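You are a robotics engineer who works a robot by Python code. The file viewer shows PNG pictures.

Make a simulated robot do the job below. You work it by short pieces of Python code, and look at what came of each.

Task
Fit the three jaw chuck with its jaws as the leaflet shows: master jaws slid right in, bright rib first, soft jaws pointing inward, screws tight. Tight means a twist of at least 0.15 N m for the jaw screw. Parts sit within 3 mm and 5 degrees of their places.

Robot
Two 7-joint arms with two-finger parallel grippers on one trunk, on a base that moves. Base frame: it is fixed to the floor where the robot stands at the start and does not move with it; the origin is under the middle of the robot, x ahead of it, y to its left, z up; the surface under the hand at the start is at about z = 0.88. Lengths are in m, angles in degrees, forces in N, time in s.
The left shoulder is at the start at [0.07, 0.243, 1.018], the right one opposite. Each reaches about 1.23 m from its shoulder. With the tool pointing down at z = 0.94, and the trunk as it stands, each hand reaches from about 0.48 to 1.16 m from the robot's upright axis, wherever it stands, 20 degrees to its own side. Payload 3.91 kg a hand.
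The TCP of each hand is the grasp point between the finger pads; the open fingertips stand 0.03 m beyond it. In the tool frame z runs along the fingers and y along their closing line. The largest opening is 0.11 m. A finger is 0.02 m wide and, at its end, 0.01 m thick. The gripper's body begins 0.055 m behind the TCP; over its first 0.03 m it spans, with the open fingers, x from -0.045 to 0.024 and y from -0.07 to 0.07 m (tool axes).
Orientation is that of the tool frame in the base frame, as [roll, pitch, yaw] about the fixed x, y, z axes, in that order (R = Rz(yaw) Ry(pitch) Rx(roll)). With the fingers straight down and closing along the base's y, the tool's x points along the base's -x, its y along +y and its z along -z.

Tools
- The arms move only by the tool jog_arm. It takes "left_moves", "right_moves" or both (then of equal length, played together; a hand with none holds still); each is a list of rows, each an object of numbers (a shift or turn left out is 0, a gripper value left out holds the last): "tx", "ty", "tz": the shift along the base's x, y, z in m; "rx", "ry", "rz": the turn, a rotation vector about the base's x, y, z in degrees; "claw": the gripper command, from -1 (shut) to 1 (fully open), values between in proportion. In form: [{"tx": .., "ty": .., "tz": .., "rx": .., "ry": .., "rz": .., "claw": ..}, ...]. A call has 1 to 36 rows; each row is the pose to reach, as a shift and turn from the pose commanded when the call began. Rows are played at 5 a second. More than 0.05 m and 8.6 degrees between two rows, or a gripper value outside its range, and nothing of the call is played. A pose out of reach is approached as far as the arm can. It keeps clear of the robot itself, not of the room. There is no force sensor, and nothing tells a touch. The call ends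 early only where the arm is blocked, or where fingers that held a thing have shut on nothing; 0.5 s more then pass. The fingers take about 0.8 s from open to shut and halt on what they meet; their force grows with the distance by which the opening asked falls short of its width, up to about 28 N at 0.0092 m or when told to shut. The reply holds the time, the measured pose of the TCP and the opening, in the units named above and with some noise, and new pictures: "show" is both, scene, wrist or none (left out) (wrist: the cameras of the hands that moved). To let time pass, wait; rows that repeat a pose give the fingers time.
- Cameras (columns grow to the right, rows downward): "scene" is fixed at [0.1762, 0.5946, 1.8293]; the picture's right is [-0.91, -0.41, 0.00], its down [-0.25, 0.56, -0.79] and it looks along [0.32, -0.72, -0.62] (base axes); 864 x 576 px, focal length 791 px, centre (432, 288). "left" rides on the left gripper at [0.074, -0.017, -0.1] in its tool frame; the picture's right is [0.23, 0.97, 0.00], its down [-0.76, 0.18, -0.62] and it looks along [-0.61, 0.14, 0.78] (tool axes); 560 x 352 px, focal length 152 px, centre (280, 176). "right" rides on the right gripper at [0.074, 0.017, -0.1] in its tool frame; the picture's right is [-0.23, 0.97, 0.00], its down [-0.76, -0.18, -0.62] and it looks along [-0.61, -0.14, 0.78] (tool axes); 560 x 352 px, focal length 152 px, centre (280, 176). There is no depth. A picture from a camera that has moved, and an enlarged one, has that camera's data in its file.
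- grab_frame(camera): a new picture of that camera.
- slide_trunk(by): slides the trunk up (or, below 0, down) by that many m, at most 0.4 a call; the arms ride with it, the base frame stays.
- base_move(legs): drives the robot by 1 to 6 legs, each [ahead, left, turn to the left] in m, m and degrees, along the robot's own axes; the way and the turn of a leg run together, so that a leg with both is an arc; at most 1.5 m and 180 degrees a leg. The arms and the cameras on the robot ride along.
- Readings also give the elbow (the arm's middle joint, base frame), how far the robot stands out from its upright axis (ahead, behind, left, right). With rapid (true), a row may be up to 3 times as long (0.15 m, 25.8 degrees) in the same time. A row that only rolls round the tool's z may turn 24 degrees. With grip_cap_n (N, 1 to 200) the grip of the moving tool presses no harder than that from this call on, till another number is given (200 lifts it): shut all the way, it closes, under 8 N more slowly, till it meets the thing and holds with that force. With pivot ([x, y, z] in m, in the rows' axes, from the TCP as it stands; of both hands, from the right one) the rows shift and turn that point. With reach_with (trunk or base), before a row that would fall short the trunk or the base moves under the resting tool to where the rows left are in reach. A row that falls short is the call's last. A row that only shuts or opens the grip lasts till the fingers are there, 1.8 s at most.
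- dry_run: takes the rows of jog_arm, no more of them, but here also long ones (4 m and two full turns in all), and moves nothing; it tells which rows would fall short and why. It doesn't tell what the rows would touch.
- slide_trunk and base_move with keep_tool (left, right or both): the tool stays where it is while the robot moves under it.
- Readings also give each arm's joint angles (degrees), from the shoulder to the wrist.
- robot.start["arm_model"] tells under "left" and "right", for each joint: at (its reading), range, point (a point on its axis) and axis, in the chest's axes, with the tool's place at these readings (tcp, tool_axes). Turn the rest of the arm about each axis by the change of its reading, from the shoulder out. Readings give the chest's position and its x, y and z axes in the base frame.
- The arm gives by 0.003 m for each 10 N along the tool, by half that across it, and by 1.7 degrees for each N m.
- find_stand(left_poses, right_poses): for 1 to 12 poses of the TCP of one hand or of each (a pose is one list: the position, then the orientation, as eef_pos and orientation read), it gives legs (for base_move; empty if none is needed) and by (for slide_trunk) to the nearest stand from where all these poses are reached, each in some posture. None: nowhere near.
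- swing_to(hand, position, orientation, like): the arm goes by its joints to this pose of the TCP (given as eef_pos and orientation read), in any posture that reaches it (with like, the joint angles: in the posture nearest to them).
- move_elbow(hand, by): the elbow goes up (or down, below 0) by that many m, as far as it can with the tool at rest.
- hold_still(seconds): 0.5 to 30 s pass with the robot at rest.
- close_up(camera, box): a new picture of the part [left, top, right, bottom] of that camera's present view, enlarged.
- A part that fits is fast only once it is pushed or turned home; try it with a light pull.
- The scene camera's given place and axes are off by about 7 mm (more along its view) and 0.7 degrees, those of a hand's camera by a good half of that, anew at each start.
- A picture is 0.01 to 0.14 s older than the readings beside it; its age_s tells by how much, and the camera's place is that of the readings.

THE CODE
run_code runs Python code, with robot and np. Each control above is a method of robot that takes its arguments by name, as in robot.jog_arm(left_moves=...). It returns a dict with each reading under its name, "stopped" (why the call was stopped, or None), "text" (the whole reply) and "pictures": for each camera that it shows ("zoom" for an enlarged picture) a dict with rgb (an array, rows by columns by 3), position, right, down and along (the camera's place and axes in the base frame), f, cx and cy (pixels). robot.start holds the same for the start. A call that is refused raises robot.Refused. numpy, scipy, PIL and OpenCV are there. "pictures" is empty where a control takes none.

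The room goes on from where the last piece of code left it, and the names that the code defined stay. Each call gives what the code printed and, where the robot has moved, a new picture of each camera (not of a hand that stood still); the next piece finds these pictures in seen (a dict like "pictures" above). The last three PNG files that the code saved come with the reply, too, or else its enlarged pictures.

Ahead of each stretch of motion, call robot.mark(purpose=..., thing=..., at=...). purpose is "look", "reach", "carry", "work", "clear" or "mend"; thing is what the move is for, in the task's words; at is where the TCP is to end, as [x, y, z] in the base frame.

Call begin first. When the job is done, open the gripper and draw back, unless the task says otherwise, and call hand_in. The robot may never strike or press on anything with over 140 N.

Request:
begin()

```text
The code runs in /workdir/runs/start0.
time_s: 0.0
left_eef_pos: [0.9224, -0.0435, 1.2527]
left_orientation: [179.8, 0.0, -180.0]
left_opening: 0.1099
left_joint angles: [112.1, 5.0, -76.9, 46.2, -83.7, 115.3, -134.9]
left_elbow: [0.5689, 0.2544, 1.2279]
right_eef_pos: [0.4655, -0.5752, 1.2605]
right_orientation: [180.0, -0.1, -179.9]
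right_opening: 0.11
right_joint angles: [19.1, 115.2, 13.5, 108.5, 125.5, -111.1, 24.0]
right_elbow: [0.0266, -0.7267, 1.2544]
trunk travel left (down, up): [-0.463, 0.477]
robot x, y, heading: [0.0004, -0.0005, 0.0]
stands out: [0.989, 0.27, 0.342, 0.828]
chest position: [0.0078, -0.0053, 1.0175]
chest axes: [[1.0, 0.0, -0.0079], [0.0, 1.0, 0.0044], [0.0079, -0.0044, 1.0]]
at 0 s; pictures: scene, right, left
```

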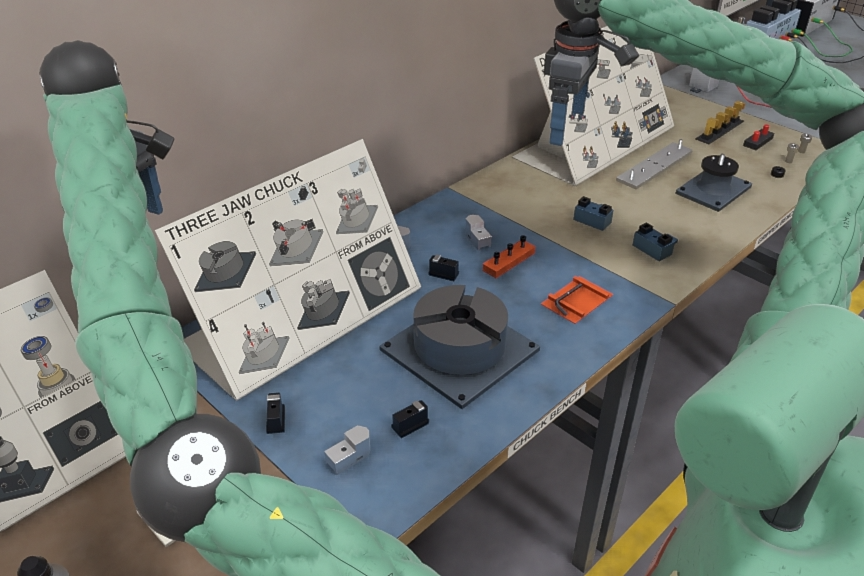

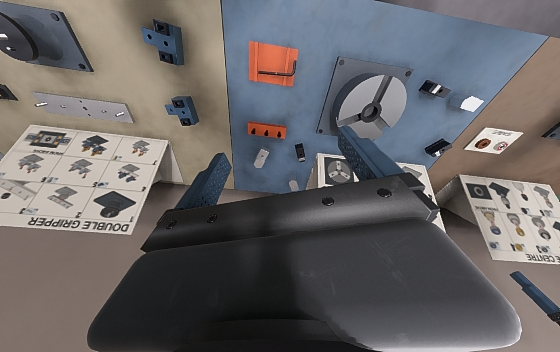

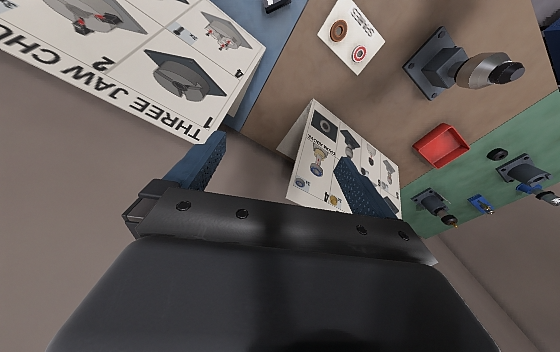

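```python
from PIL import Image
import json
def save(p,name):
    Image.fromarray(p['rgb']).save(name)
r=robot.close_up(camera='scene',box=[150,130,430,400]); print(r['text']); save(r['pictures']['zoom'],'a.png')
r=robot.close_up(camera='scene',box=[370,190,630,410]); save(r['pictures']['zoom'],'b.png')
r=robot.close_up(camera='scene',box=[240,370,450,490]); save(r['pictures']['zoom'],'c.png')
print({k:v for k,v in robot.start.items() if k not in('pictures',)})
for k,p in robot.start['pictures'].items():
    print(k,{a:b for a,b in p.items() if a!='rgb'})
```

```text
2.13 times; it has an f, cx and cy of its own
{'stopped': None, 'text': 'time_s: 0.0\nleft_eef_pos: [0.9224, -0.0435, 1.2527]\nleft_orientation: [179.8, 0.0, -180.0]\nleft_opening: 0.1099\nleft_joint angles: [112.1, 5.0, -76.9, 46.2, -83.7, 115.3, -134.9]\nleft_elbow: [0.5689, 0.2544, 1.2279]\nright_eef_pos: [0.4655, -0.5752, 1.2605]\nright_orientation: [180.0, -0.1, -179.9]\nright_opening: 0.11\nright_joint angles: [19.1, 115.2, 13.5, 108.5, 125.5, -111.1, 24.0]\nright_elbow: [0.0266, -0.7267, 1.2544]\ntrunk travel left (down, up): [-0.463, 0.477]\nrobot x, y, heading: [0.0004, -0.0005, 0.0]\nstands out: [0.989, 0.27, 0.342, 0.828]\nchest position: [0.0078, -0.0053, 1.0175]\nchest axes: [[1.0, 0.0, -0.0079], [0.0, 1.0, 0.0044], [0.0079, -0.0044, 1.0]]', 'time_s': 0.0, 'left_eef_pos': [0.9224, -0.0435, 1.2527], 'left_orientation': [179.8, 0.0, -180.0], 'left_opening': 0.1099, 'left_joint angles': [112.1, 5.0, -76.9, 46.2, -83.7, 115.3, -134.9], 'left_elbow': [0.5689, 0.2544, 1.2279], 'right_eef_pos': [0.4655, -0.5752, 1.2605], 'right_orientation': [180.0, -0.1, -179.9], 'right_opening': 0.11, 'right_joint angles': [19.1, 115.2, 13.5, 108.5, 125.5, -111.1, 24.0], 'right_elbow': [0.0266, -0.7267, 1.2544], 'trunk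 travel left (down, up)': [-0.463, 0.477], 'robot x, y, heading': [0.0004, -0.0005, 0.0], 'stands out': [0.989, 0.27, 0.342, 0.828], 'chest position': [0.0078, -0.0053, 1.0175], 'chest axes': [[1.0, 0.0, -0.0079], [0.0, 1.0, 0.0044], [0.0079, -0.0044, 1.0]], 'arm_model': {'left': {'at': [112.06, 5.01, -76.89, 46.17, -83.68, 115.29, -134.87], 'range': [[-66.0, 170.0], [-23.0, 147.0], [-147.0, 147.0], [2.0, 144.0], [-164.0, 164.0], [-115.0, 115.0], [-172.0, 172.0]], 'point': [[0.0619, 0.1604, 0.0005], [0.0619, 0.247, 0.0001], [0.2112, 0.2615, 0.062], [0.5593, 0.2592, 0.2154], [0.685, 0.1846, 0.2898], [0.8993, -0.0318, 0.4397], [0.9001, -0.0322, 0.3847]], 'axis': [[0.0, -1.0, 0.0044], [-0.383, 0.0041, 0.9238], [-0.9202, -0.089, -0.3811], [0.3913, -0.2299, -0.8911], [-0.6313, 0.6375, -0.4416], [0.7086, 0.7056, 0.0055], [-0.0153, 0.0075, 0.9999]], 'slides': [False, False, False, False, False, False, False], 'tcp': [0.9022, -0.0332, 0.2497], 'tool_axes': [[-0.9999, -0.0001, -0.0153], [0.0, 1.0, -0.0075], [0.0153, -0.0075, -0.9999]]}, 'right': {'at': [19.15, 115.21, 13.51, 108.5, 125.48, -111.09, 23.96], 'range': [[-66.0, 170.0], [-23.0, 147.0], [-147.0, 147.0], [2.0, 144.0], [-164.0, 164.0], [-115.0, 115.0], [-172.0, 172.0]], 'point': [[0.0619, -0.1513, 0.0019], [0.0619, -0.238, 0.0023], [0.0387, -0.3845, 0.068], [0.016, -0.7225, 0.241], [0.1562, -0.6919, 0.3204], [0.4436, -0.5618, 0.4457], [0.4444, -0.5623, 0.3907]], 'axis': [[0.0, -1.0, 0.0044], [-0.9421, -0.0015, -0.3354], [-0.1429, -0.9029, 0.4053], [-0.5152, 0.4175, 0.7485], [0.8468, 0.3831, 0.3691], [0.407, -0.9133, 0.0142], [0.0149, -0.0089, -0.9998]], 'slides': [False, False, False, False, False, False, False], 'tcp': [0.4465, -0.5635, 0.2557], 'tool_axes': [[-0.9999, -0.0012, -0.0149], [-0.001, 1.0, -0.0089], [0.0149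, -0.0089, -0.9998]]}}}
scene {'position': array([0.1762, 0.5946, 1.8293]), 'right': array([-0.9116, -0.4111,  0.    ]), 'down': array([-0.2532,  0.5615, -0.7878]), 'along': array([ 0.3238, -0.7181, -0.616 ]), 'f': 791.3, 'cx': 432.0, 'cy': 288.0, 'age_s': 0.083}
right {'position': array([ 0.392 , -0.5574,  1.3606]), 'right': array([2.250e-01, 9.744e-01, 5.000e-04]), 'down': array([ 0.7619, -0.1762,  0.6233]), 'along': array([ 0.6073, -0.1399, -0.782 ]), 'f': 152.5, 'cx': 280.0, 'cy': 176.0, 'age_s': 0.031}
left {'position': array([ 0.8487, -0.0625,  1.3521]), 'right': array([-0.2283,  0.9736,  0.001 ]), 'down': array([0.7619, 0.1781, 0.6227]), 'along': array([ 0.6061,  0.143 , -0.7825]), 'f': 152.5, 'cx': 280.0, 'cy': 176.0, 'age_s': 0.032}
at 0 s; pictures: a.png, b.png, c.png
```

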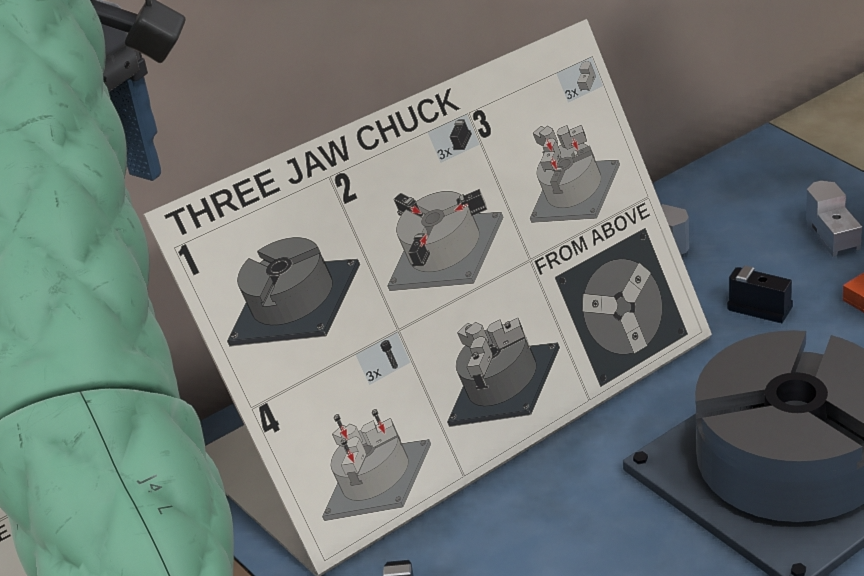

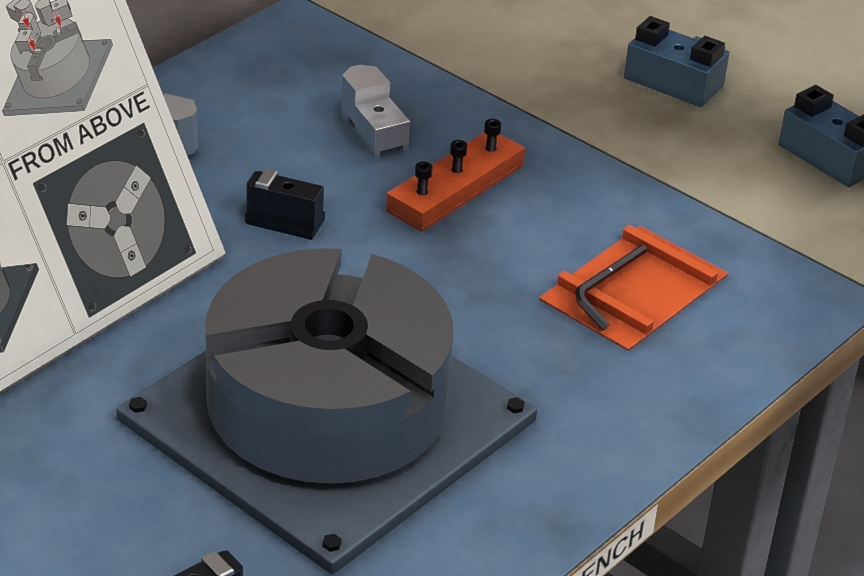

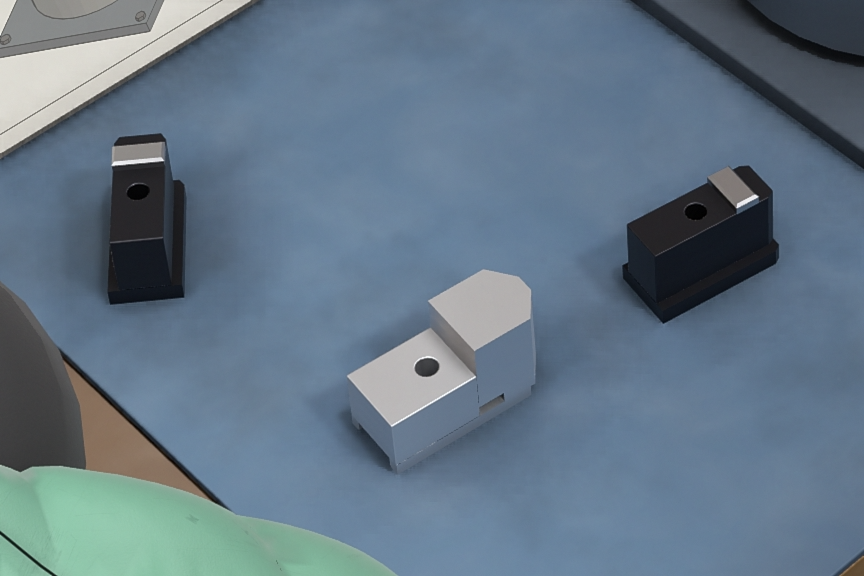

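```python
Z={}
def zoom(cam,box,name,savef=True):
    r=robot.close_up(camera=cam,box=box); p=r['pictures']['zoom']; Z[name]=p
    if savef: save(p,name+'.png')
    return p
zoom('scene',[255,165,399,261],'l1')
zoom('scene',[215,280,359,376],'l2')
zoom('scene',[290,235,434,331],'l3')
print({a:b for a,b in Z['l1'].items() if a!='rgb'})
```

```text
{'position': array([0.1762, 0.5946, 1.8293]), 'right': array([-0.9116, -0.4111,  0.    ]), 'down': array([-0.2532,  0.5615, -0.7878]), 'along': array([ 0.3238, -0.7181, -0.616 ]), 'f': 4747.6, 'cx': 1062.0, 'cy': 738.0, 'age_s': 0.083}
at 0 s; pictures: l1.png, l2.png, l3.png
```

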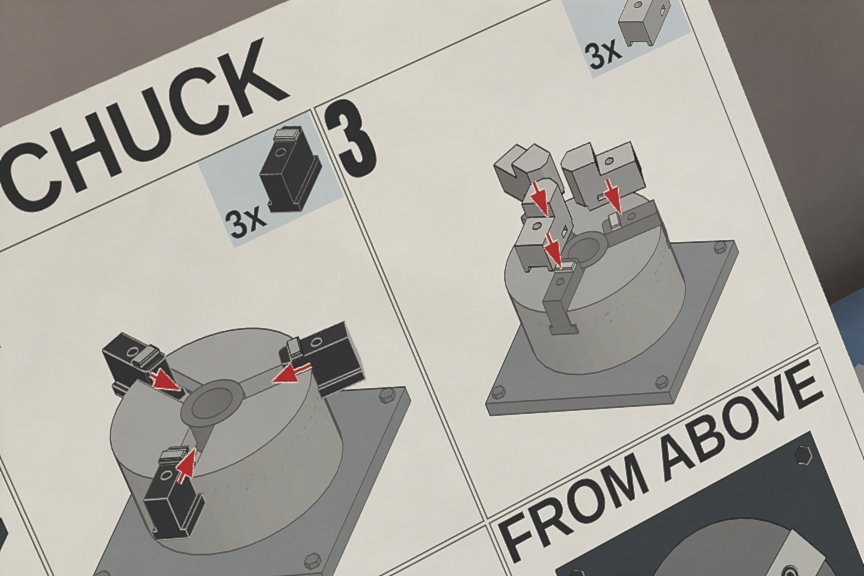

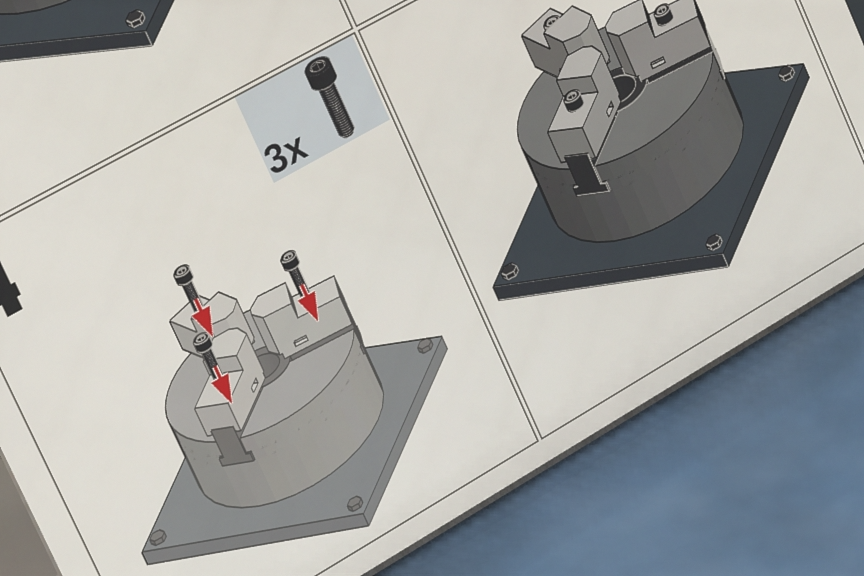

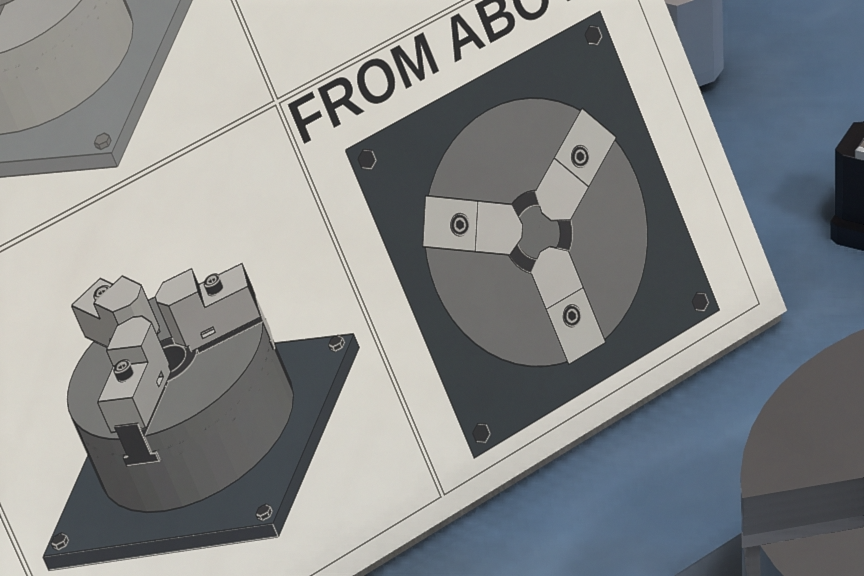

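```python
zoom('scene',[390,275,534,371],'s_chuck')
zoom('scene',[410,200,554,296],'s_scr')
zoom('scene',[510,250,654,346],'s_key')
```

```text
at 0 s; pictures: s_chuck.png, s_scr.png, s_key.png
```

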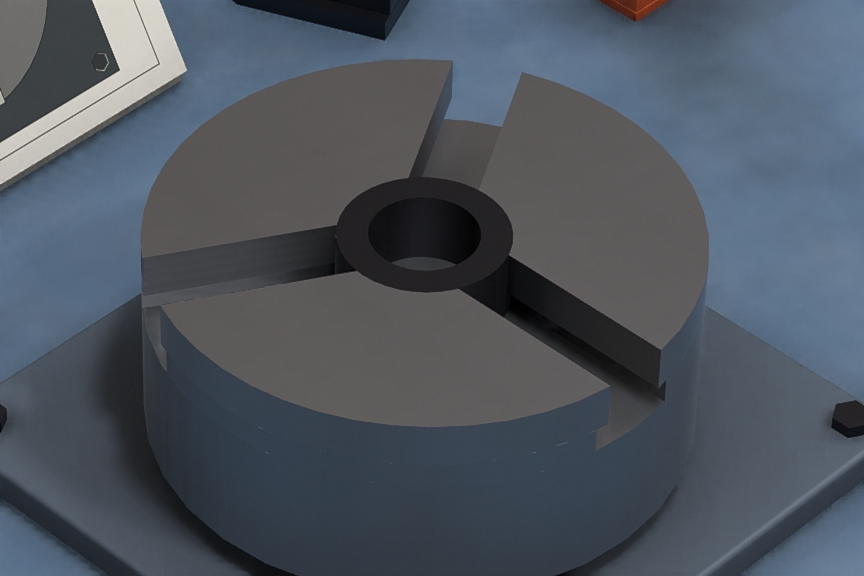

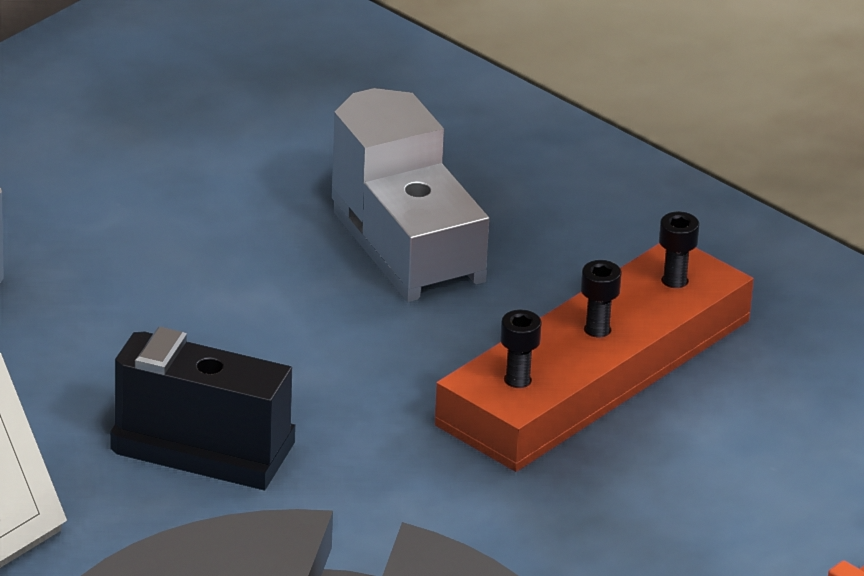

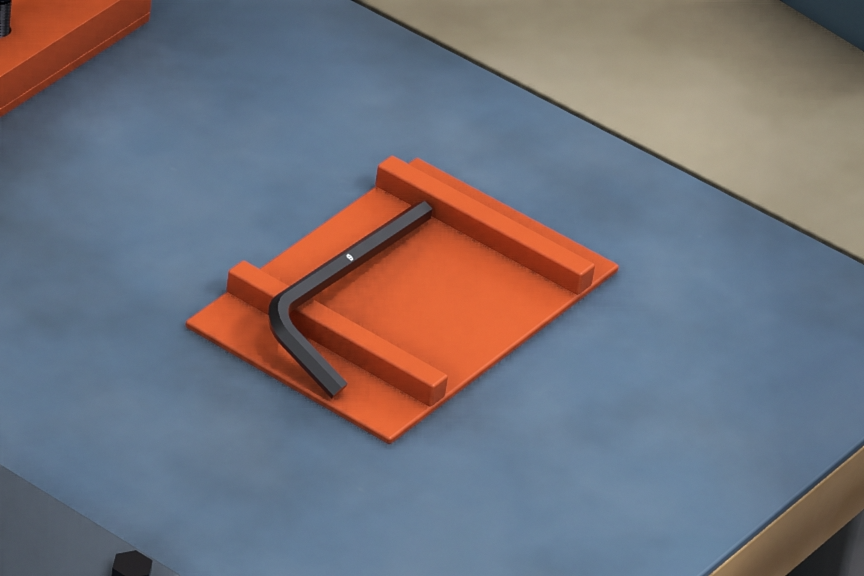

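```python
zoom('right',[310,45,450,145],'r_chuck')
zoom('right',[230,105,370,205],'r_scr')
zoom('right',[400,65,540,165],'r_left')
```

```text
at 0 s; pictures: r_chuck.png, r_scr.png, r_left.png
```

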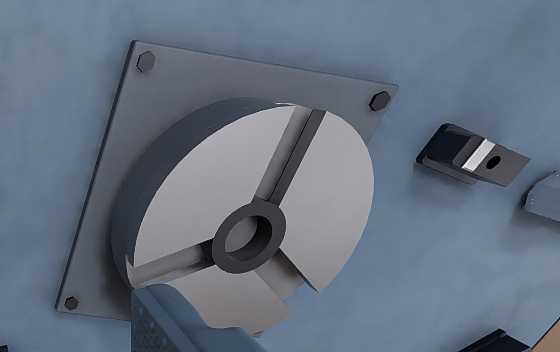

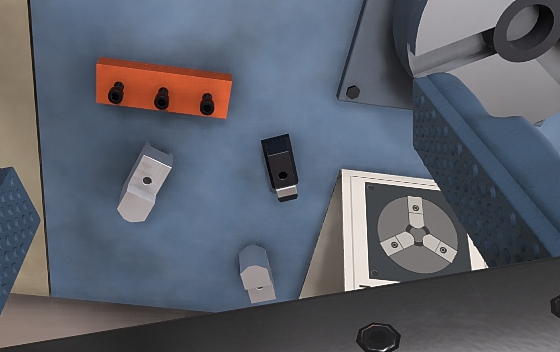

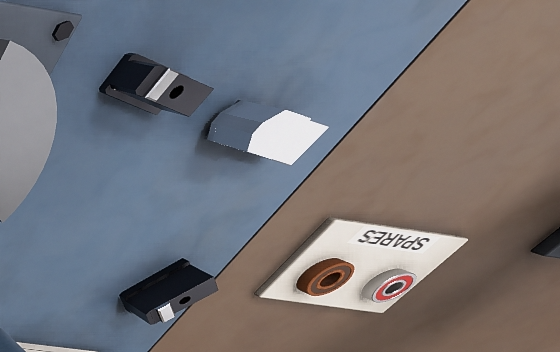

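```python
zoom('right',[228,32,321,91],'r_key')
zoom('right',[240,112,333,171],'r_scr2')
zoom('scene',[245,385,389,481],'s_left')
zoom('scene',[340,360,484,456],'s_left2')
zoom('right',[325,72,418,131],'r_chuck2')
```

```text
at 0 s; pictures: s_left.png, s_left2.png, r_chuck2.png
```

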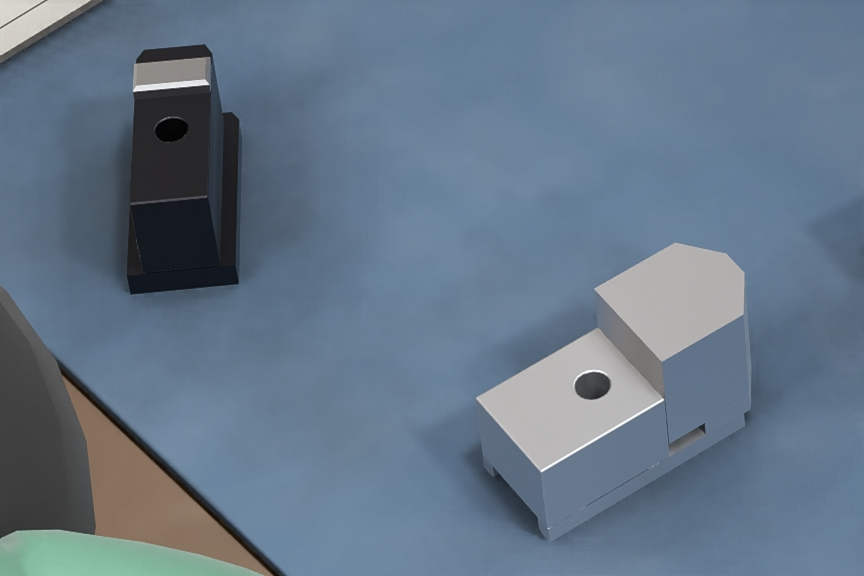

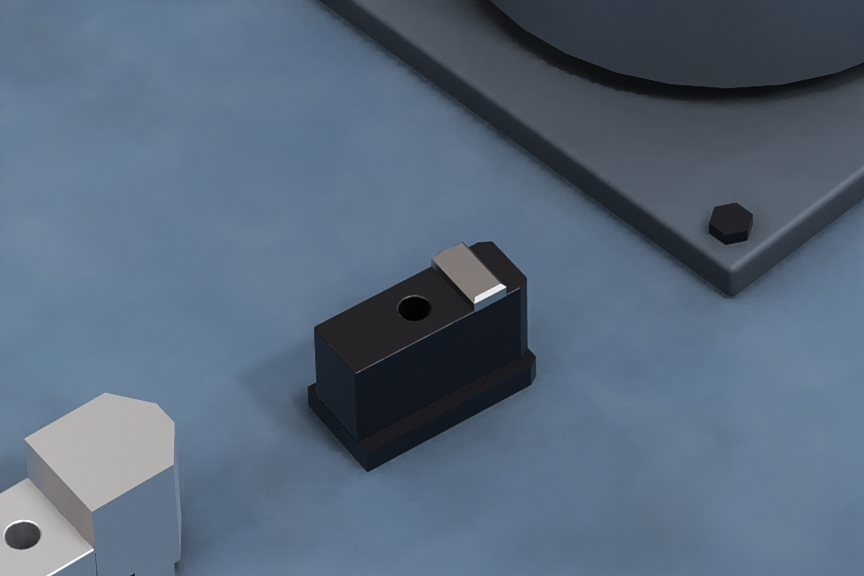

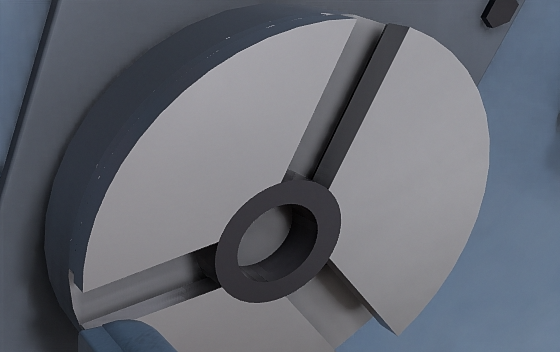

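View /workdir/runs/start0/r_key.png

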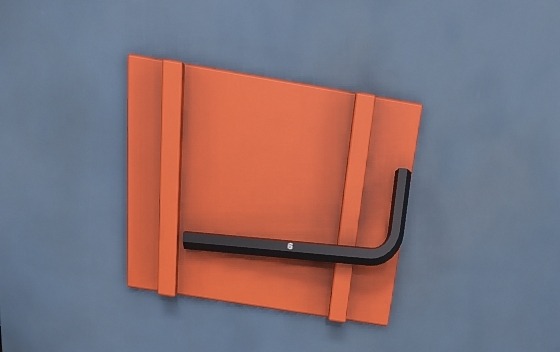

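View /workdir/runs/start0/r_scr2.png

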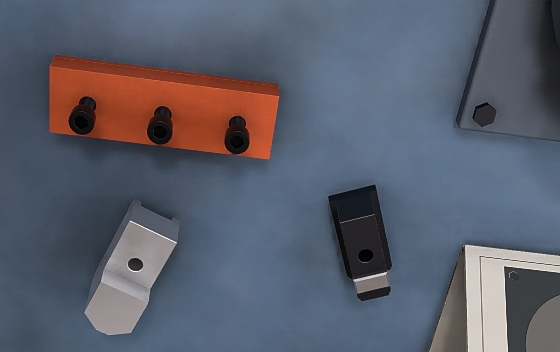

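```python
np.set_printoptions(precision=4,suppress=True,linewidth=150)
def ray(p,uv):
    d=np.array(p['right'])*(uv[0]-p['cx'])/p['f']+np.array(p['down'])*(uv[1]-p['cy'])/p['f']+np.array(p['along'])
    return np.array(p['position']),d/np.linalg.norm(d)
def tri(obs):
    A=np.zeros((3,3));b=np.zeros(3);rs=[]
    for p,uv in obs:
        if isinstance(p,str):p=Z[p]
        o,d=ray(p,uv);M=np.eye(3)-np.outer(d,d);A+=M;b+=M@o;rs.append((o,M))
    x=np.linalg.solve(A,b)
    return x,[round(1000*float(np.linalg.norm(M@(x-o))),1) for o,M in rs]
def onz(p,uv,z):
    if isinstance(p,str):p=Z[p]
    o,d=ray(p,uv);return o+d*(z-o[2])/d[2]
def proj(p,X):
    if isinstance(p,str):p=Z[p]
    v=np.array(X)-p['position'];zz=v@p['along']
    return np.stack([p['cx']+p['f']*(v@p['right'])/zz,p['cy']+p['f']*(v@p['down'])/zz],-1)
C={
'hub':[('s_chuck',(424.5,234)),('r_chuck2',(278,241))],
'cA1':[('s_chuck',(661,349)),('r_chuck2',(357,19))],
'cA2':[('s_chuck',(610,386)),('r_chuck2',(409,27))],
'cB1':[('s_chuck',(522,72)),('r_chuck2',(83,292))],
'cC1':[('s_chuck',(161,306)),('r_chuck2',(398,336))],
'bolt1':[('s_left2',(731,217)),('r_chuck',(380,101))],
'scr1':[('s_scr',(521,320)),('r_scr2',(237,142))],
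'scr2':[('s_scr',(601,271)),('r_scr2',(160,132))],
'scr3':[('s_scr',(679,222)),('r_scr2',(81,122))],
'm3hole':[('s_scr',(209.5,366)),('r_scr2',(366,255.5))],
's2hole':[('s_scr',(417.5,189.5)),('r_scr2',(135.5,264.5))],
'm1hole':[('s_left2',(414.5,308)),('r_left',(177,92.5))],
'm2hole':[('s_left',(171,129.5)),('r_left',(184.5,300))],
'key6':[('s_key',(350,257)),('r_key',(290,246))],
'tray1':[('s_key',(618,265)),('r_key',(129,55))],
'tray2':[('s_key',(390,439)),('r_key',(422,104))],
'tray3':[('s_key',(187,322)),('r_key',(387,325))],
'keyend':[('s_key',(428,205)),('r_key',(184,240))],
'keytip':[('s_key',(339,388)),('r_key',(403,170))],
'bar1':[('s_key',(594,262)),('r_key',(164,60))],
}
for k,v in C.items(): print(k,*tri(v))
```

```text
hub [ 0.5531 -0.3629  0.9687] [1.5, 1.5]
cA1 [ 0.4769 -0.3456  0.9679] [0.1, 0.1]
cA2 [ 0.4842 -0.3263  0.9672] [0.4, 0.4]
cB1 [ 0.5555 -0.4419  0.97  ] [1.1, 1.1]
cC1 [ 0.6082 -0.305   0.9677] [1.5, 1.5]
bolt1 [ 0.5028 -0.2497  0.8989] [0.9, 0.9]
scr1 [ 0.5762 -0.6017  0.933 ] [1.0, 1.0]
scr2 [ 0.5619 -0.6373  0.934 ] [0.7, 0.7]
scr3 [ 0.5475 -0.6731  0.9353] [0.4, 0.4]
m3hole [ 0.6624 -0.5483  0.9232] [1.9, 1.9]
s2hole [ 0.6404 -0.6753  0.9203] [1.6, 1.6]
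m1hole [ 0.5589 -0.1693  0.9167] [1.1, 1.1]
m2hole [ 0.7555 -0.0899  0.9165] [2.7, 2.7]
key6 [ 0.4238 -0.5749  0.9049] [1.6, 1.6]
tray1 [ 0.3498 -0.6218  0.8916] [3.0, 3.0]
tray2 [ 0.3911 -0.513   0.8896] [1.6, 1.6]
tray3 [ 0.4639 -0.5399  0.8911] [1.0, 1.0]
keyend [ 0.4112 -0.6183  0.8991] [2.6, 2.6]
keytip [ 0.4105 -0.5241  0.8946] [1.1, 1.1]
bar1 [ 0.3551 -0.608   0.9011] [2.8, 2.8]
at 0 s; pictures: none, as the robot has not moved
```

```python
import cv2
def crop(name,box,s=3,g=1.0,out='t.png'):
    im=Z[name]['rgb'][box[1]:box[3],box[0]:box[2]].astype(np.float32)/255
    im=cv2.resize(im,None,fx=s,fy=s,interpolation=cv2.INTER_CUBIC).clip(0,1)**g
    Image.fromarray((im*255).astype(np.uint8)).save(out)
crop('s_left2',(290,220,560,490),3,0.5,'t1.png')
crop('s_scr',(90,310,320,500),4,0.5,'t2.png')
crop('s_chuck',(480,230,730,470),3,0.6,'t3.png')
```

```text
at 0 s; pictures: t1.png, t2.png, t3.png
```

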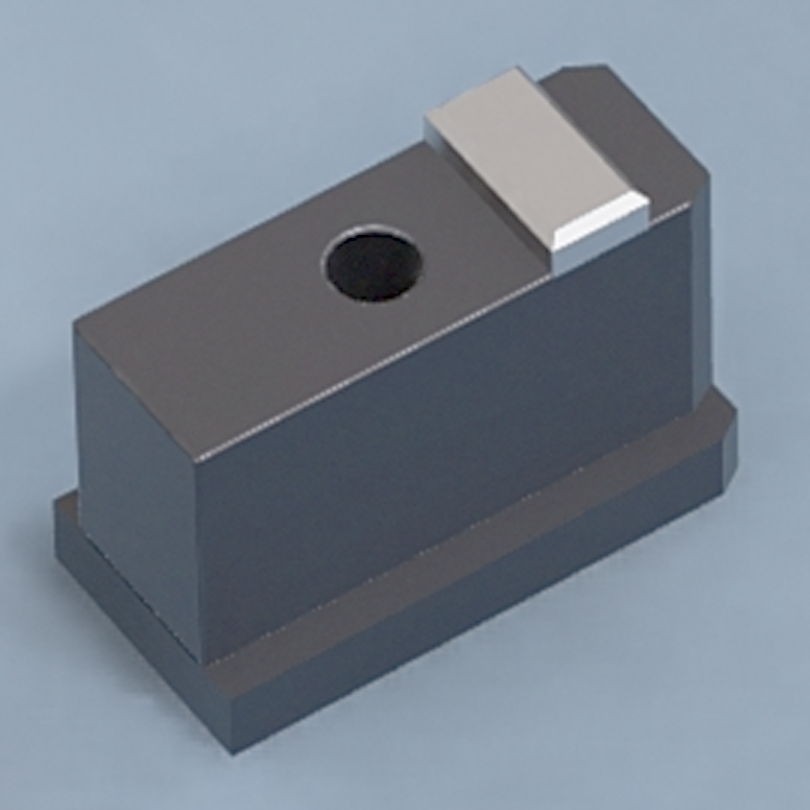

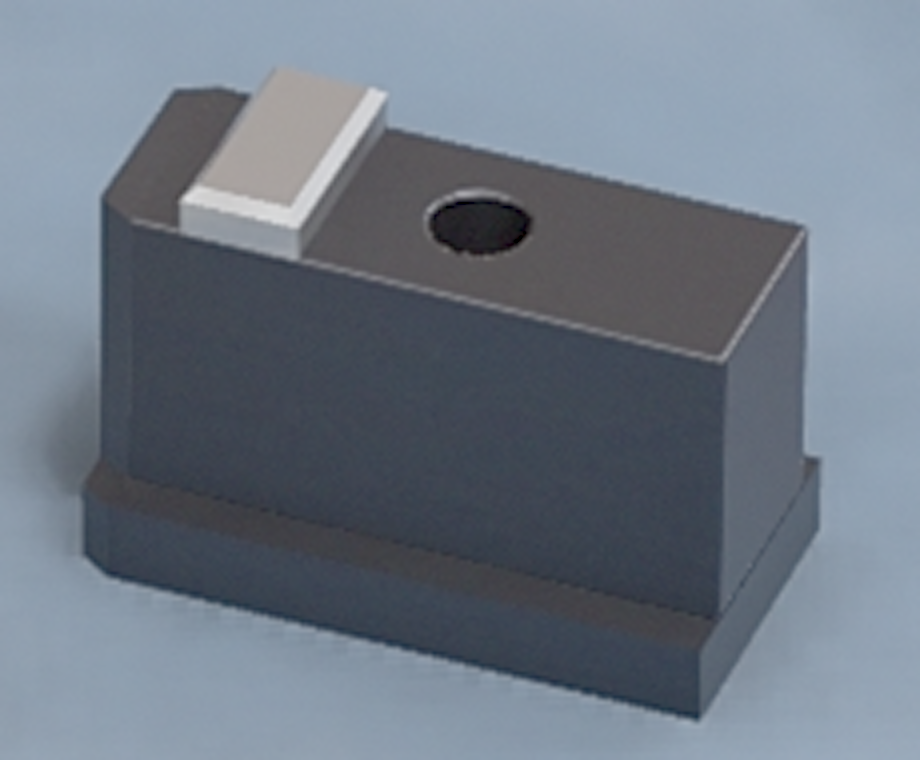

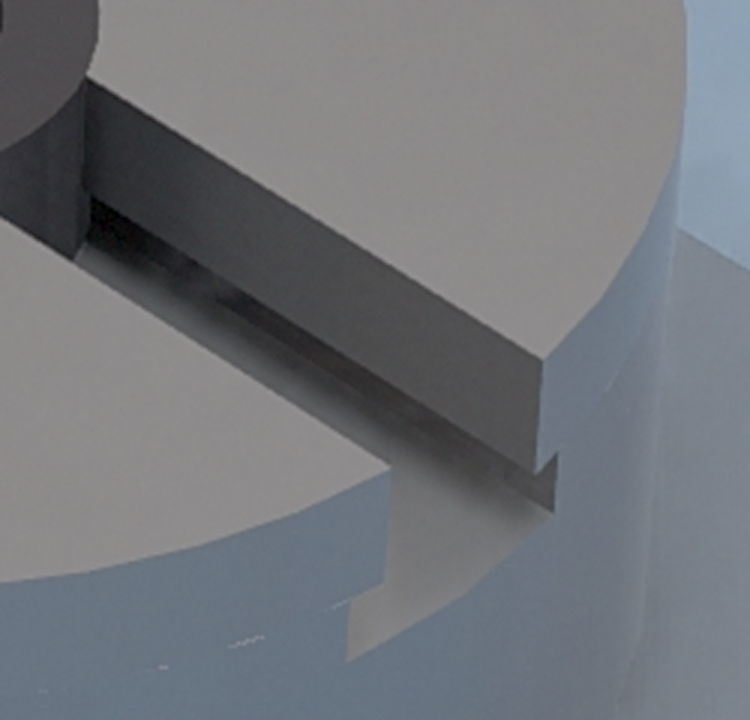

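```python
from scipy.spatial.transform import Rotation as Rot
from scipy.optimize import least_squares
for i in range(4):
    r=robot.grab_frame(camera='right'); p=r['pictures']['right']; print(p['position'],p['right'],p['along'],list(r.keys()))
for k in Z: Z[k]['cam']='right' if k.startswith('r_') else 'scene'
print([ (k,Z[k]['position'],Z[k]['f'],Z[k]['cx'],Z[k]['cy']) for k in Z if k[0]=='r'])
P=dict(zt=885.,
 mL=55.,mW=20.,mH=33.,mWf=27.,mHf=7.,mc=3.,mxh=25.,mr0=38.,mr1=48.,mrh=4.,
 sL=66.,sW=30.,sH1=28.,sH2=44.,sxs=36.,sxh=25.,scx=8.,swn=10.,sHl=5.,sWi=21.,
 cR=80.,cw=21.,cwf=28.,cd1=14.,cd2=22.,cr=25.,cri=16.,cx=553.,cy=-363.,cz=968.,ca=159.6,
 M1x=567.,M1y=-146.,M1a=-110.,M2x=745.,M2y=-67.,M2a=-60.,M3x=640.,M3y=-548.,M3a=0.,
 S1x=620.,S1y=-25.,S1a=-105.,S2x=620.,S2y=-660.,S2a=-40.)
for c in('scene','right','left'):
    for i in range(6):P[f'{c}{i}']=0.
PRI={}
for c,s in(('scene',1),('right',.55),('left',.55)):
    for i,sg in enumerate([4,4,7,.4,.4,.4]):PRI[f'{c}{i}']=(0,sg*s)
def campose(p,P):
    Rc=np.stack([p['right'],p['down'],p['along']],1);U,_,Vt=np.linalg.svd(Rc);Rc=U@Vt;c=p['cam']
    d=np.array([P[f'{c}{i}'] for i in range(6)])
    return np.array(p['position'])*1000+Rc@d[:3],Rc@Rot.from_rotvec(np.radians(d[3:])).as_matrix()
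def pj(p,X,P):
    if isinstance(p,str):p=Z[p]
    o,R=campose(p,P);v=(np.array(X)-o)@R
    return np.stack([p['cx']+p['f']*v[...,0]/v[...,2],p['cy']+p['f']*v[...,1]/v[...,2]],-1)
def Rz(a):return Rot.from_euler('z',a,degrees=True).as_matrix()
def frame(o,P):
    if o[0] in 'MS':return np.array([P[o+'x'],P[o+'y'],P.get(o+'z',P['zt'])]),Rz(P[o+'a'])
    if o[0]=='C':return np.array([P['cx'],P['cy'],P['cz']]),Rz(P['ca']+120*int(o[1]))
OBS=[]
def ob(img,o,expr,uv):OBS.append((img,o,compile(expr,'e','eval'),np.array(uv,float),expr))
t1=lambda u,v:(290+u/3,220+v/3);t2=lambda u,v:(90+u/4,310+v/4);t3=lambda u,v:(480+u/3,230+v/3)
for e,uv in [('0,mW/2,mH',(73,321)),('0,-mW/2,mH',(196,462)),('0,-mWf/2,0',(233,755)),('0,-mWf/2,mHf',(231,698)),('0,mWf/2,mHf',(53,499)),('0,mWf/2,0',(56,555)),('mL-mc,-mW/2,mH',(691,203)),('mL,-mW/2+mc,mH',(710,175)),('mL,mW/2-mc,mH',(608,64)),('mL-mc,mW/2,mH',(563,67)),('mxh,0,mH',(372,263)),('mL-mc,-mWf/2,0',(722,492)),('mL,-mWf/2+mc,0',(738,467)),('mL,-mWf/2+mc,mHf',(738,410)),('mr0,-mW/2,mH',(553,276)),('mr1,-mW/2,mH',(648,226))]:ob('s_left2','M1',e,t1(*uv))
for e,uv in [('0,mW/2,mH',(724,360)),('0,-mW/2,mH',(807,226)),('0,mWf/2,0',(699,718)),('0,mWf/2,mHf',(701,648)),('0,-mWf/2,mHf',(821,459)),('0,-mWf/2,0',(819,528)),('mL-mc,mW/2,mH',(131,221)),('mL,mW/2-mc,mH',(103,197)),('mL,-mW/2+mc,mH',(176,90)),('mL-mc,-mW/2,mH',(220,87)),('mxh,0,mH',(478,221)),('mL-mc,mWf/2,0',(109,575)),('mL,mWf/2-mc,0',(83,553)),('mr0,mW/2,mH',(299,258)),('mr1,mW/2,mH',(181,232))]:ob('s_scr','M3',e,t2(*uv))
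for e,uv in [('0,mW/2,mH',(131,204)),('0,-mW/2,mH',(207,196)),('0,mWf/2,0',(130,294)),('0,-mWf/2,0',(238,284)),('mxh,0,mH',(171,129.5)),('mL,mW/2-mc,mH',(144,49)),('mL,-mW/2+mc,mH',(206,44))]:ob('s_left','M2',e,uv)
ob('r_scr2','M3','mxh,0,mH',(366,255.5));ob('r_left','M1','mxh,0,mH',(177,92.5));ob('r_left','M2','mxh,0,mH',(184.5,300))
ob('r_scr2','M3','0,-mWf/2,0',(328,196));ob('r_scr2','M3','0,mWf/2,0',(375,184))
for e,uv in [('0,sW/2,sH1',(476,398)),('0,-sW/2,sH1',(541,471)),('0,-sW/2,0',(549,542)),('0,sW/2,0',(484,468)),('sxs,-sW/2,sH1',(664,399)),('sxs,sW/2,sH1',(598,328)),('sxs,sW/2,sH2',(595,289)),('sxs,-sW/2,sH2',(662,361)),('sL-scx,-sW/2,sH2',(744,314)),('sL-scx,sW/2,sH2',(675,243)),('sL,swn/2,sH2',(727,253)),('sL,-swn/2,sH2',(744,272)),('sxh,0,sH1',(592.5,384.5))]:ob('s_left','S1',e,uv)
for e,uv in [('0,sW/2,sH1',(411,237)),('0,-sW/2,sH1',(489,217)),('0,-sW/2,0',(485,281)),('0,sW/2,0',(409,301)),('sxs,-sW/2,sH1',(442,163)),('sxs,sW/2,sH1',(365,182)),('sxs,sW/2,sH2',(365,147)),('sxs,-sW/2,sH2',(443,128)),('sL-scx,-sW/2,sH2',(413,93)),('sL-scx,sW/2,sH2',(335,111)),('sL,swn/2,sH2',(353,93)),('sL,-swn/2,sH2',(374,88)),('sxh,0,sH1',(417.5,189.5)),('0,sWi/2,sHl',(421,287)),('0,-sWi/2,sHl',(474,273))]:ob('s_scr','S2',e,uv)
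ob('r_scr2','S2','sxh,0,sH1',(135.5,264.5));ob('r_scr2','S2','0,-sW/2,sH1',(130,220.5));ob('r_scr2','S2','0,sW/2,sH1',(177,242.5))
xa='(cR**2-cw**2/4)**.5';xb='(cR**2-cwf**2/4)**.5'
for e,uv in [(xa+',cw/2,0',(542,359)),(xa+',-cw/2,0',(391,466)),(xa+',cw/2,-cd1',(535,473)),(xa+',-cw/2,-cd1',(385,581)),(xb+',cwf/2,-cd1',(558,451)),(xb+',cwf/2,-cd2',(554,514)),(xb+',-cwf/2,-cd1',(350,600)),(xb+',-cwf/2,-cd2',(347,661))]:ob('s_chuck','C0',e,t3(*uv))
ob('s_chuck','C1',xa+',-cw/2,0',(522,72));ob('s_chuck','C1',xa+',cw/2,0',(453,61));ob('s_chuck','C2',xa+',-cw/2,0',(142,258));ob('s_chuck','C2',xa+',cw/2,0',(161,306));ob('s_chuck','C0','0,0,0',(424.5,234))
ob('r_chuck2','C0',xa+',cw/2,0',(357,19));ob('r_chuck2','C0',xa+',-cw/2,0',(409,27));ob('r_chuck2','C1',xa+',-cw/2,0',(83,292));ob('r_chuck2','C2',xa+',cw/2,0',(398,336))
def ptres(P,OBS):
    out=[]
    for img,o,c,uv,_ in OBS:
        t,R=frame(o,P);out.append(pj(img,t+R@np.array(eval(c,{},P),float),P)-uv)
    return np.array(out)
def fitpts(free,OBS):
    def f(x):
        Q=dict(P);Q.update(zip(free,x))
        return np.concatenate([ptres(Q,OBS).ravel()/0.7,[(Q[k]-PRI[k][0])/PRI[k][1] for k in free if k in PRI]])
    s=least_squares(f,[P[k] for k in free],loss='soft_l1',x_scale='jac',diff_step=None)
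    P.update(zip(free,map(float,s.x)));sd=np.sqrt(np.diag(np.linalg.pinv(s.jac.T@s.jac)))
    print(', '.join(f'{k}={P[k]:.2f}±{e:.2f}' for k,e in zip(free,sd)));r=ptres(P,OBS);print('rms',r.std(),[(o[0],o[1],o[4],e.round(1)) for o,e in zip(OBS,r) if np.abs(e).max()>1.8])
fitpts([k for k in P if not k.startswith('left') and k not in('mrh','cr','cri')],OBS)
```

```text
[ 0.392  -0.5574  1.3606] [0.225  0.9744 0.0005] [ 0.6073 -0.1399 -0.782 ] ['stopped', 'text', 'taken', 'pictures']
[ 0.392  -0.5574  1.3606] [0.225  0.9744 0.0005] [ 0.6073 -0.1399 -0.782 ] ['stopped', 'text', 'taken', 'pictures']
[ 0.392  -0.5574  1.3606] [0.225  0.9744 0.0005] [ 0.6073 -0.1399 -0.782 ] ['stopped', 'text', 'taken', 'pictures']
[ 0.392  -0.5574  1.3606] [0.225  0.9744 0.0005] [ 0.6073 -0.1399 -0.782 ] ['stopped', 'text', 'taken', 'pictures']
[('r_chuck', array([ 0.392 , -0.5574,  1.3606]), 536.7, -72.0, 461.1), ('r_scr', array([ 0.392 , -0.5574,  1.3606]), 536.7, 209.6, 249.9), ('r_left', array([ 0.392 , -0.5574,  1.3606]), 536.7, -388.8, 390.7), ('r_key', array([ 0.392 , -0.5574,  1.3606]), 909.7, 312.8, 859.1), ('r_scr2', array([ 0.392 , -0.5574,  1.3606]), 909.7, 241.2, 381.8), ('r_chuck2', array([ 0.392 , -0.5574,  1.3606]), 909.7, -265.9, 620.5)]
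zt=874.30±5.23, mL=54.70±0.39, mW=19.98±0.25, mH=33.86±0.27, mWf=28.04±0.24, mHf=7.32±0.19, mc=2.29±0.14, mxh=24.97±0.25, mr0=36.93±0.30, mr1=47.08±0.36, sL=69.22±0.51, sW=29.70±0.23, sH1=26.86±0.26, sH2=41.16±0.35, sxs=36.54±0.30, sxh=25.02±0.27, scx=8.17±0.23, swn=7.95±0.28, sHl=4.80±0.28, sWi=20.39±0.39, cR=80.27±0.52, cw=20.90±0.21, cwf=28.67±0.31, cd1=14.17±0.23, cd2=21.95±0.29, cx=556.52±3.19, cy=-359.73±2.55, cz=958.09±4.73, ca=159.37±0.19, M1x=573.00±3.16, M1y=-142.62±3.21, M1a=-120.35±0.25, M2x=745.64±3.82, M2y=-64.00±3.72, M2a=-58.36±0.41, M3x=643.98±3.76, M3y=-551.41±2.92, M3a=2.64±0.29, S1x=630.50±3.34, S1y=-38.50±3.68, S1a=-116.95±0.25, S2x=630.25±3.89, S2y=-666.24±3.27, S2a=-42.05±0.26, scene0=0.19±3.36, scene1=4.66±4.01, scene2=2.70±7.34, scene3=-0.23±0.07, scene4=-0.15±0.14, scene5=-0.12±0.13, right0=-0.26±2.20, right1=0.81±2.30, right2=-1.74±3.90, right3=0.05±0.14, right4=-0.24±0.19, right5=-0.02±0.14
rms 0.6670276206073096 [('s_left2', 'M1', 'mL-mc,-mW/2,mH', array([ 2.9, -0.8])), ('s_left2', 'M1', 'mL-mc,mW/2,mH', array([ 2.2, -1.1])), ('s_scr', 'M3', 'mL-mc,mW/2,mH', array([-2.4, -1. ])), ('s_scr', 'M3', 'mL-mc,-mW/2,mH', array([-1.9, -0.9])), ('s_left', 'M2', '0,mW/2,mH', array([-2.1, -0.3])), ('s_left', 'M2', 'mL,-mW/2+mc,mH', array([-2.1,  1.1]))]
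at 0 s; pictures: none, as the robot has not moved
```

```python
def zoom(cam,box,name,savef=True):
    r=robot.close_up(camera=cam,box=[float(b) for b in box]); p=r['pictures']['zoom']; p['cam']=cam; Z[name]=p
    if savef: save(p,name+'.png')
    return p
for c in('scene','left','right'):
    Z[c+'0']=dict(robot.start['pictures'][c],cam=c)
zoom('right',[150,140,280,222],'rf1');zoom('right',[310,115,460,209],'rf2')
zoom('left',[120,120,260,208],'lf1',False);zoom('left',[310,145,450,233],'lf2',False)
Image.fromarray(np.vstack([np.hstack([Z['rf1']['rgb'],Z['rf2']['rgb']]),np.hstack([Z['lf1']['rgb'],Z['lf2']['rgb']])])).save('t.png')
def Rof(o):return Rot.from_euler('xyz',o,degrees=True).as_matrix()
S=robot.start
for h,ims in(('right',('rf1','rf2')),('left',('lf1','lf2'))):
    R=Rof(S[h+'_orientation']);t=np.array(S[h+'_eef_pos'])*1000
    for im,sy in zip(ims,(-1,1)):
        print(im,[pj(im,t+R@np.array(v),P).round(1) for v in[(10,sy*55,30),(-10,sy*55,30),(10,sy*65,30),(10,sy*55,0),(-10,sy*55,0)]])
```

```text
rf1 [array([319.5,  66.4]), array([355.4, 133.4]), array([280.4,  74.7]), array([275.6, 145.3]), array([321.2, 216.6])]
rf2 [array([101.8,  61.4]), array([101.8, 133.3]), array([145.1,  52.1]), array([145.7, 121. ]), array([141.5, 200.6])]
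lf1 [array([415.6,  49.7]), array([415.2, 127.3]), array([368.8,  39.6]), array([367.9, 115.1]), array([372.1, 201. ])]
lf2 [array([113.2,  48. ]), array([ 78.7, 110.9]), array([150.2,  55.9]), array([156.1, 123.7]), array([111.9, 190.6])]
at 0 s; pictures: rf1.png, rf2.png, t.png
```

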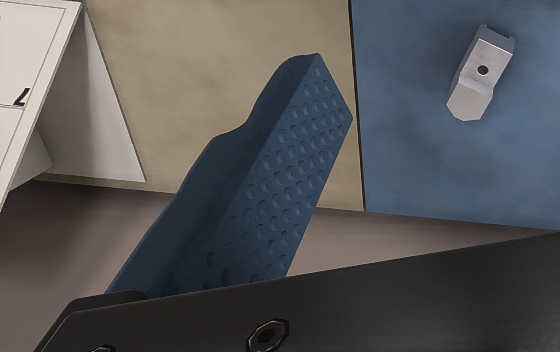

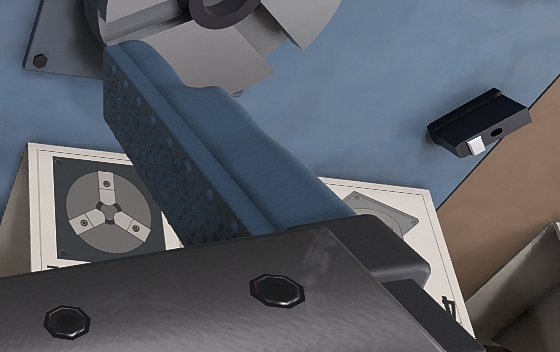

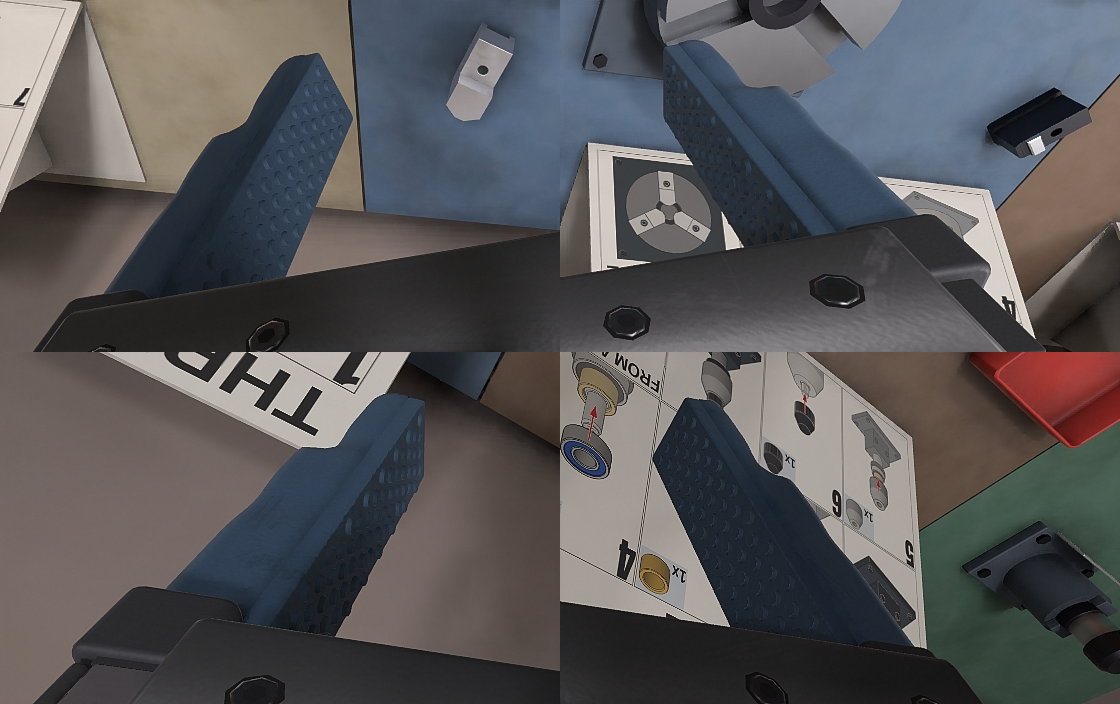

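```python
zoom('scene',[510,60,654,156],'s_rh');zoom('scene',[80,120,224,216],'s_lh');zoom('scene',[480,0,720,160],'s_rh2')
for h,im in(('right','s_rh'),('left','s_lh')):
    R=Rof(S[h+'_orientation']);t=np.array(S[h+'_eef_pos'])*1000
    for sy in(-1,1):
        print(im,[(v,pj(im,t+R@np.array(v),P).round(1)) for v in[(10,sy*55,30),(-10,sy*55,30),(10,sy*65,30),(-10,sy*65,30)]])
```

```text
s_rh [((10, -55, 30), array([431.3, 314. ])), ((-10, -55, 30), array([362.5, 301.1])), ((10, -65, 30), array([441.1, 299.7])), ((-10, -65, 30), array([372.6, 286.9]))]
s_rh [((10, 55, 30), array([316.1, 482.5])), ((-10, 55, 30), array([243.5, 467.9])), ((10, 65, 30), array([304.9, 498.8])), ((-10, 65, 30), array([232. , 484.1]))]
s_lh [((10, -55, 30), array([469.1, 547.4])), ((-10, -55, 30), array([401.1, 528.3])), ((10, -65, 30), array([497.3, 526.5])), ((-10, -65, 30), array([429.6, 507.6]))]
s_lh [((10, 55, 30), array([132.9, 796.8])), ((-10, 55, 30), array([ 61.9, 774.6])), ((10, 65, 30), array([ 99.8, 821.3])), ((-10, 65, 30), array([ 28.4, 798.8]))]
at 0 s; pictures: s_rh.png, s_lh.png, s_rh2.png
```

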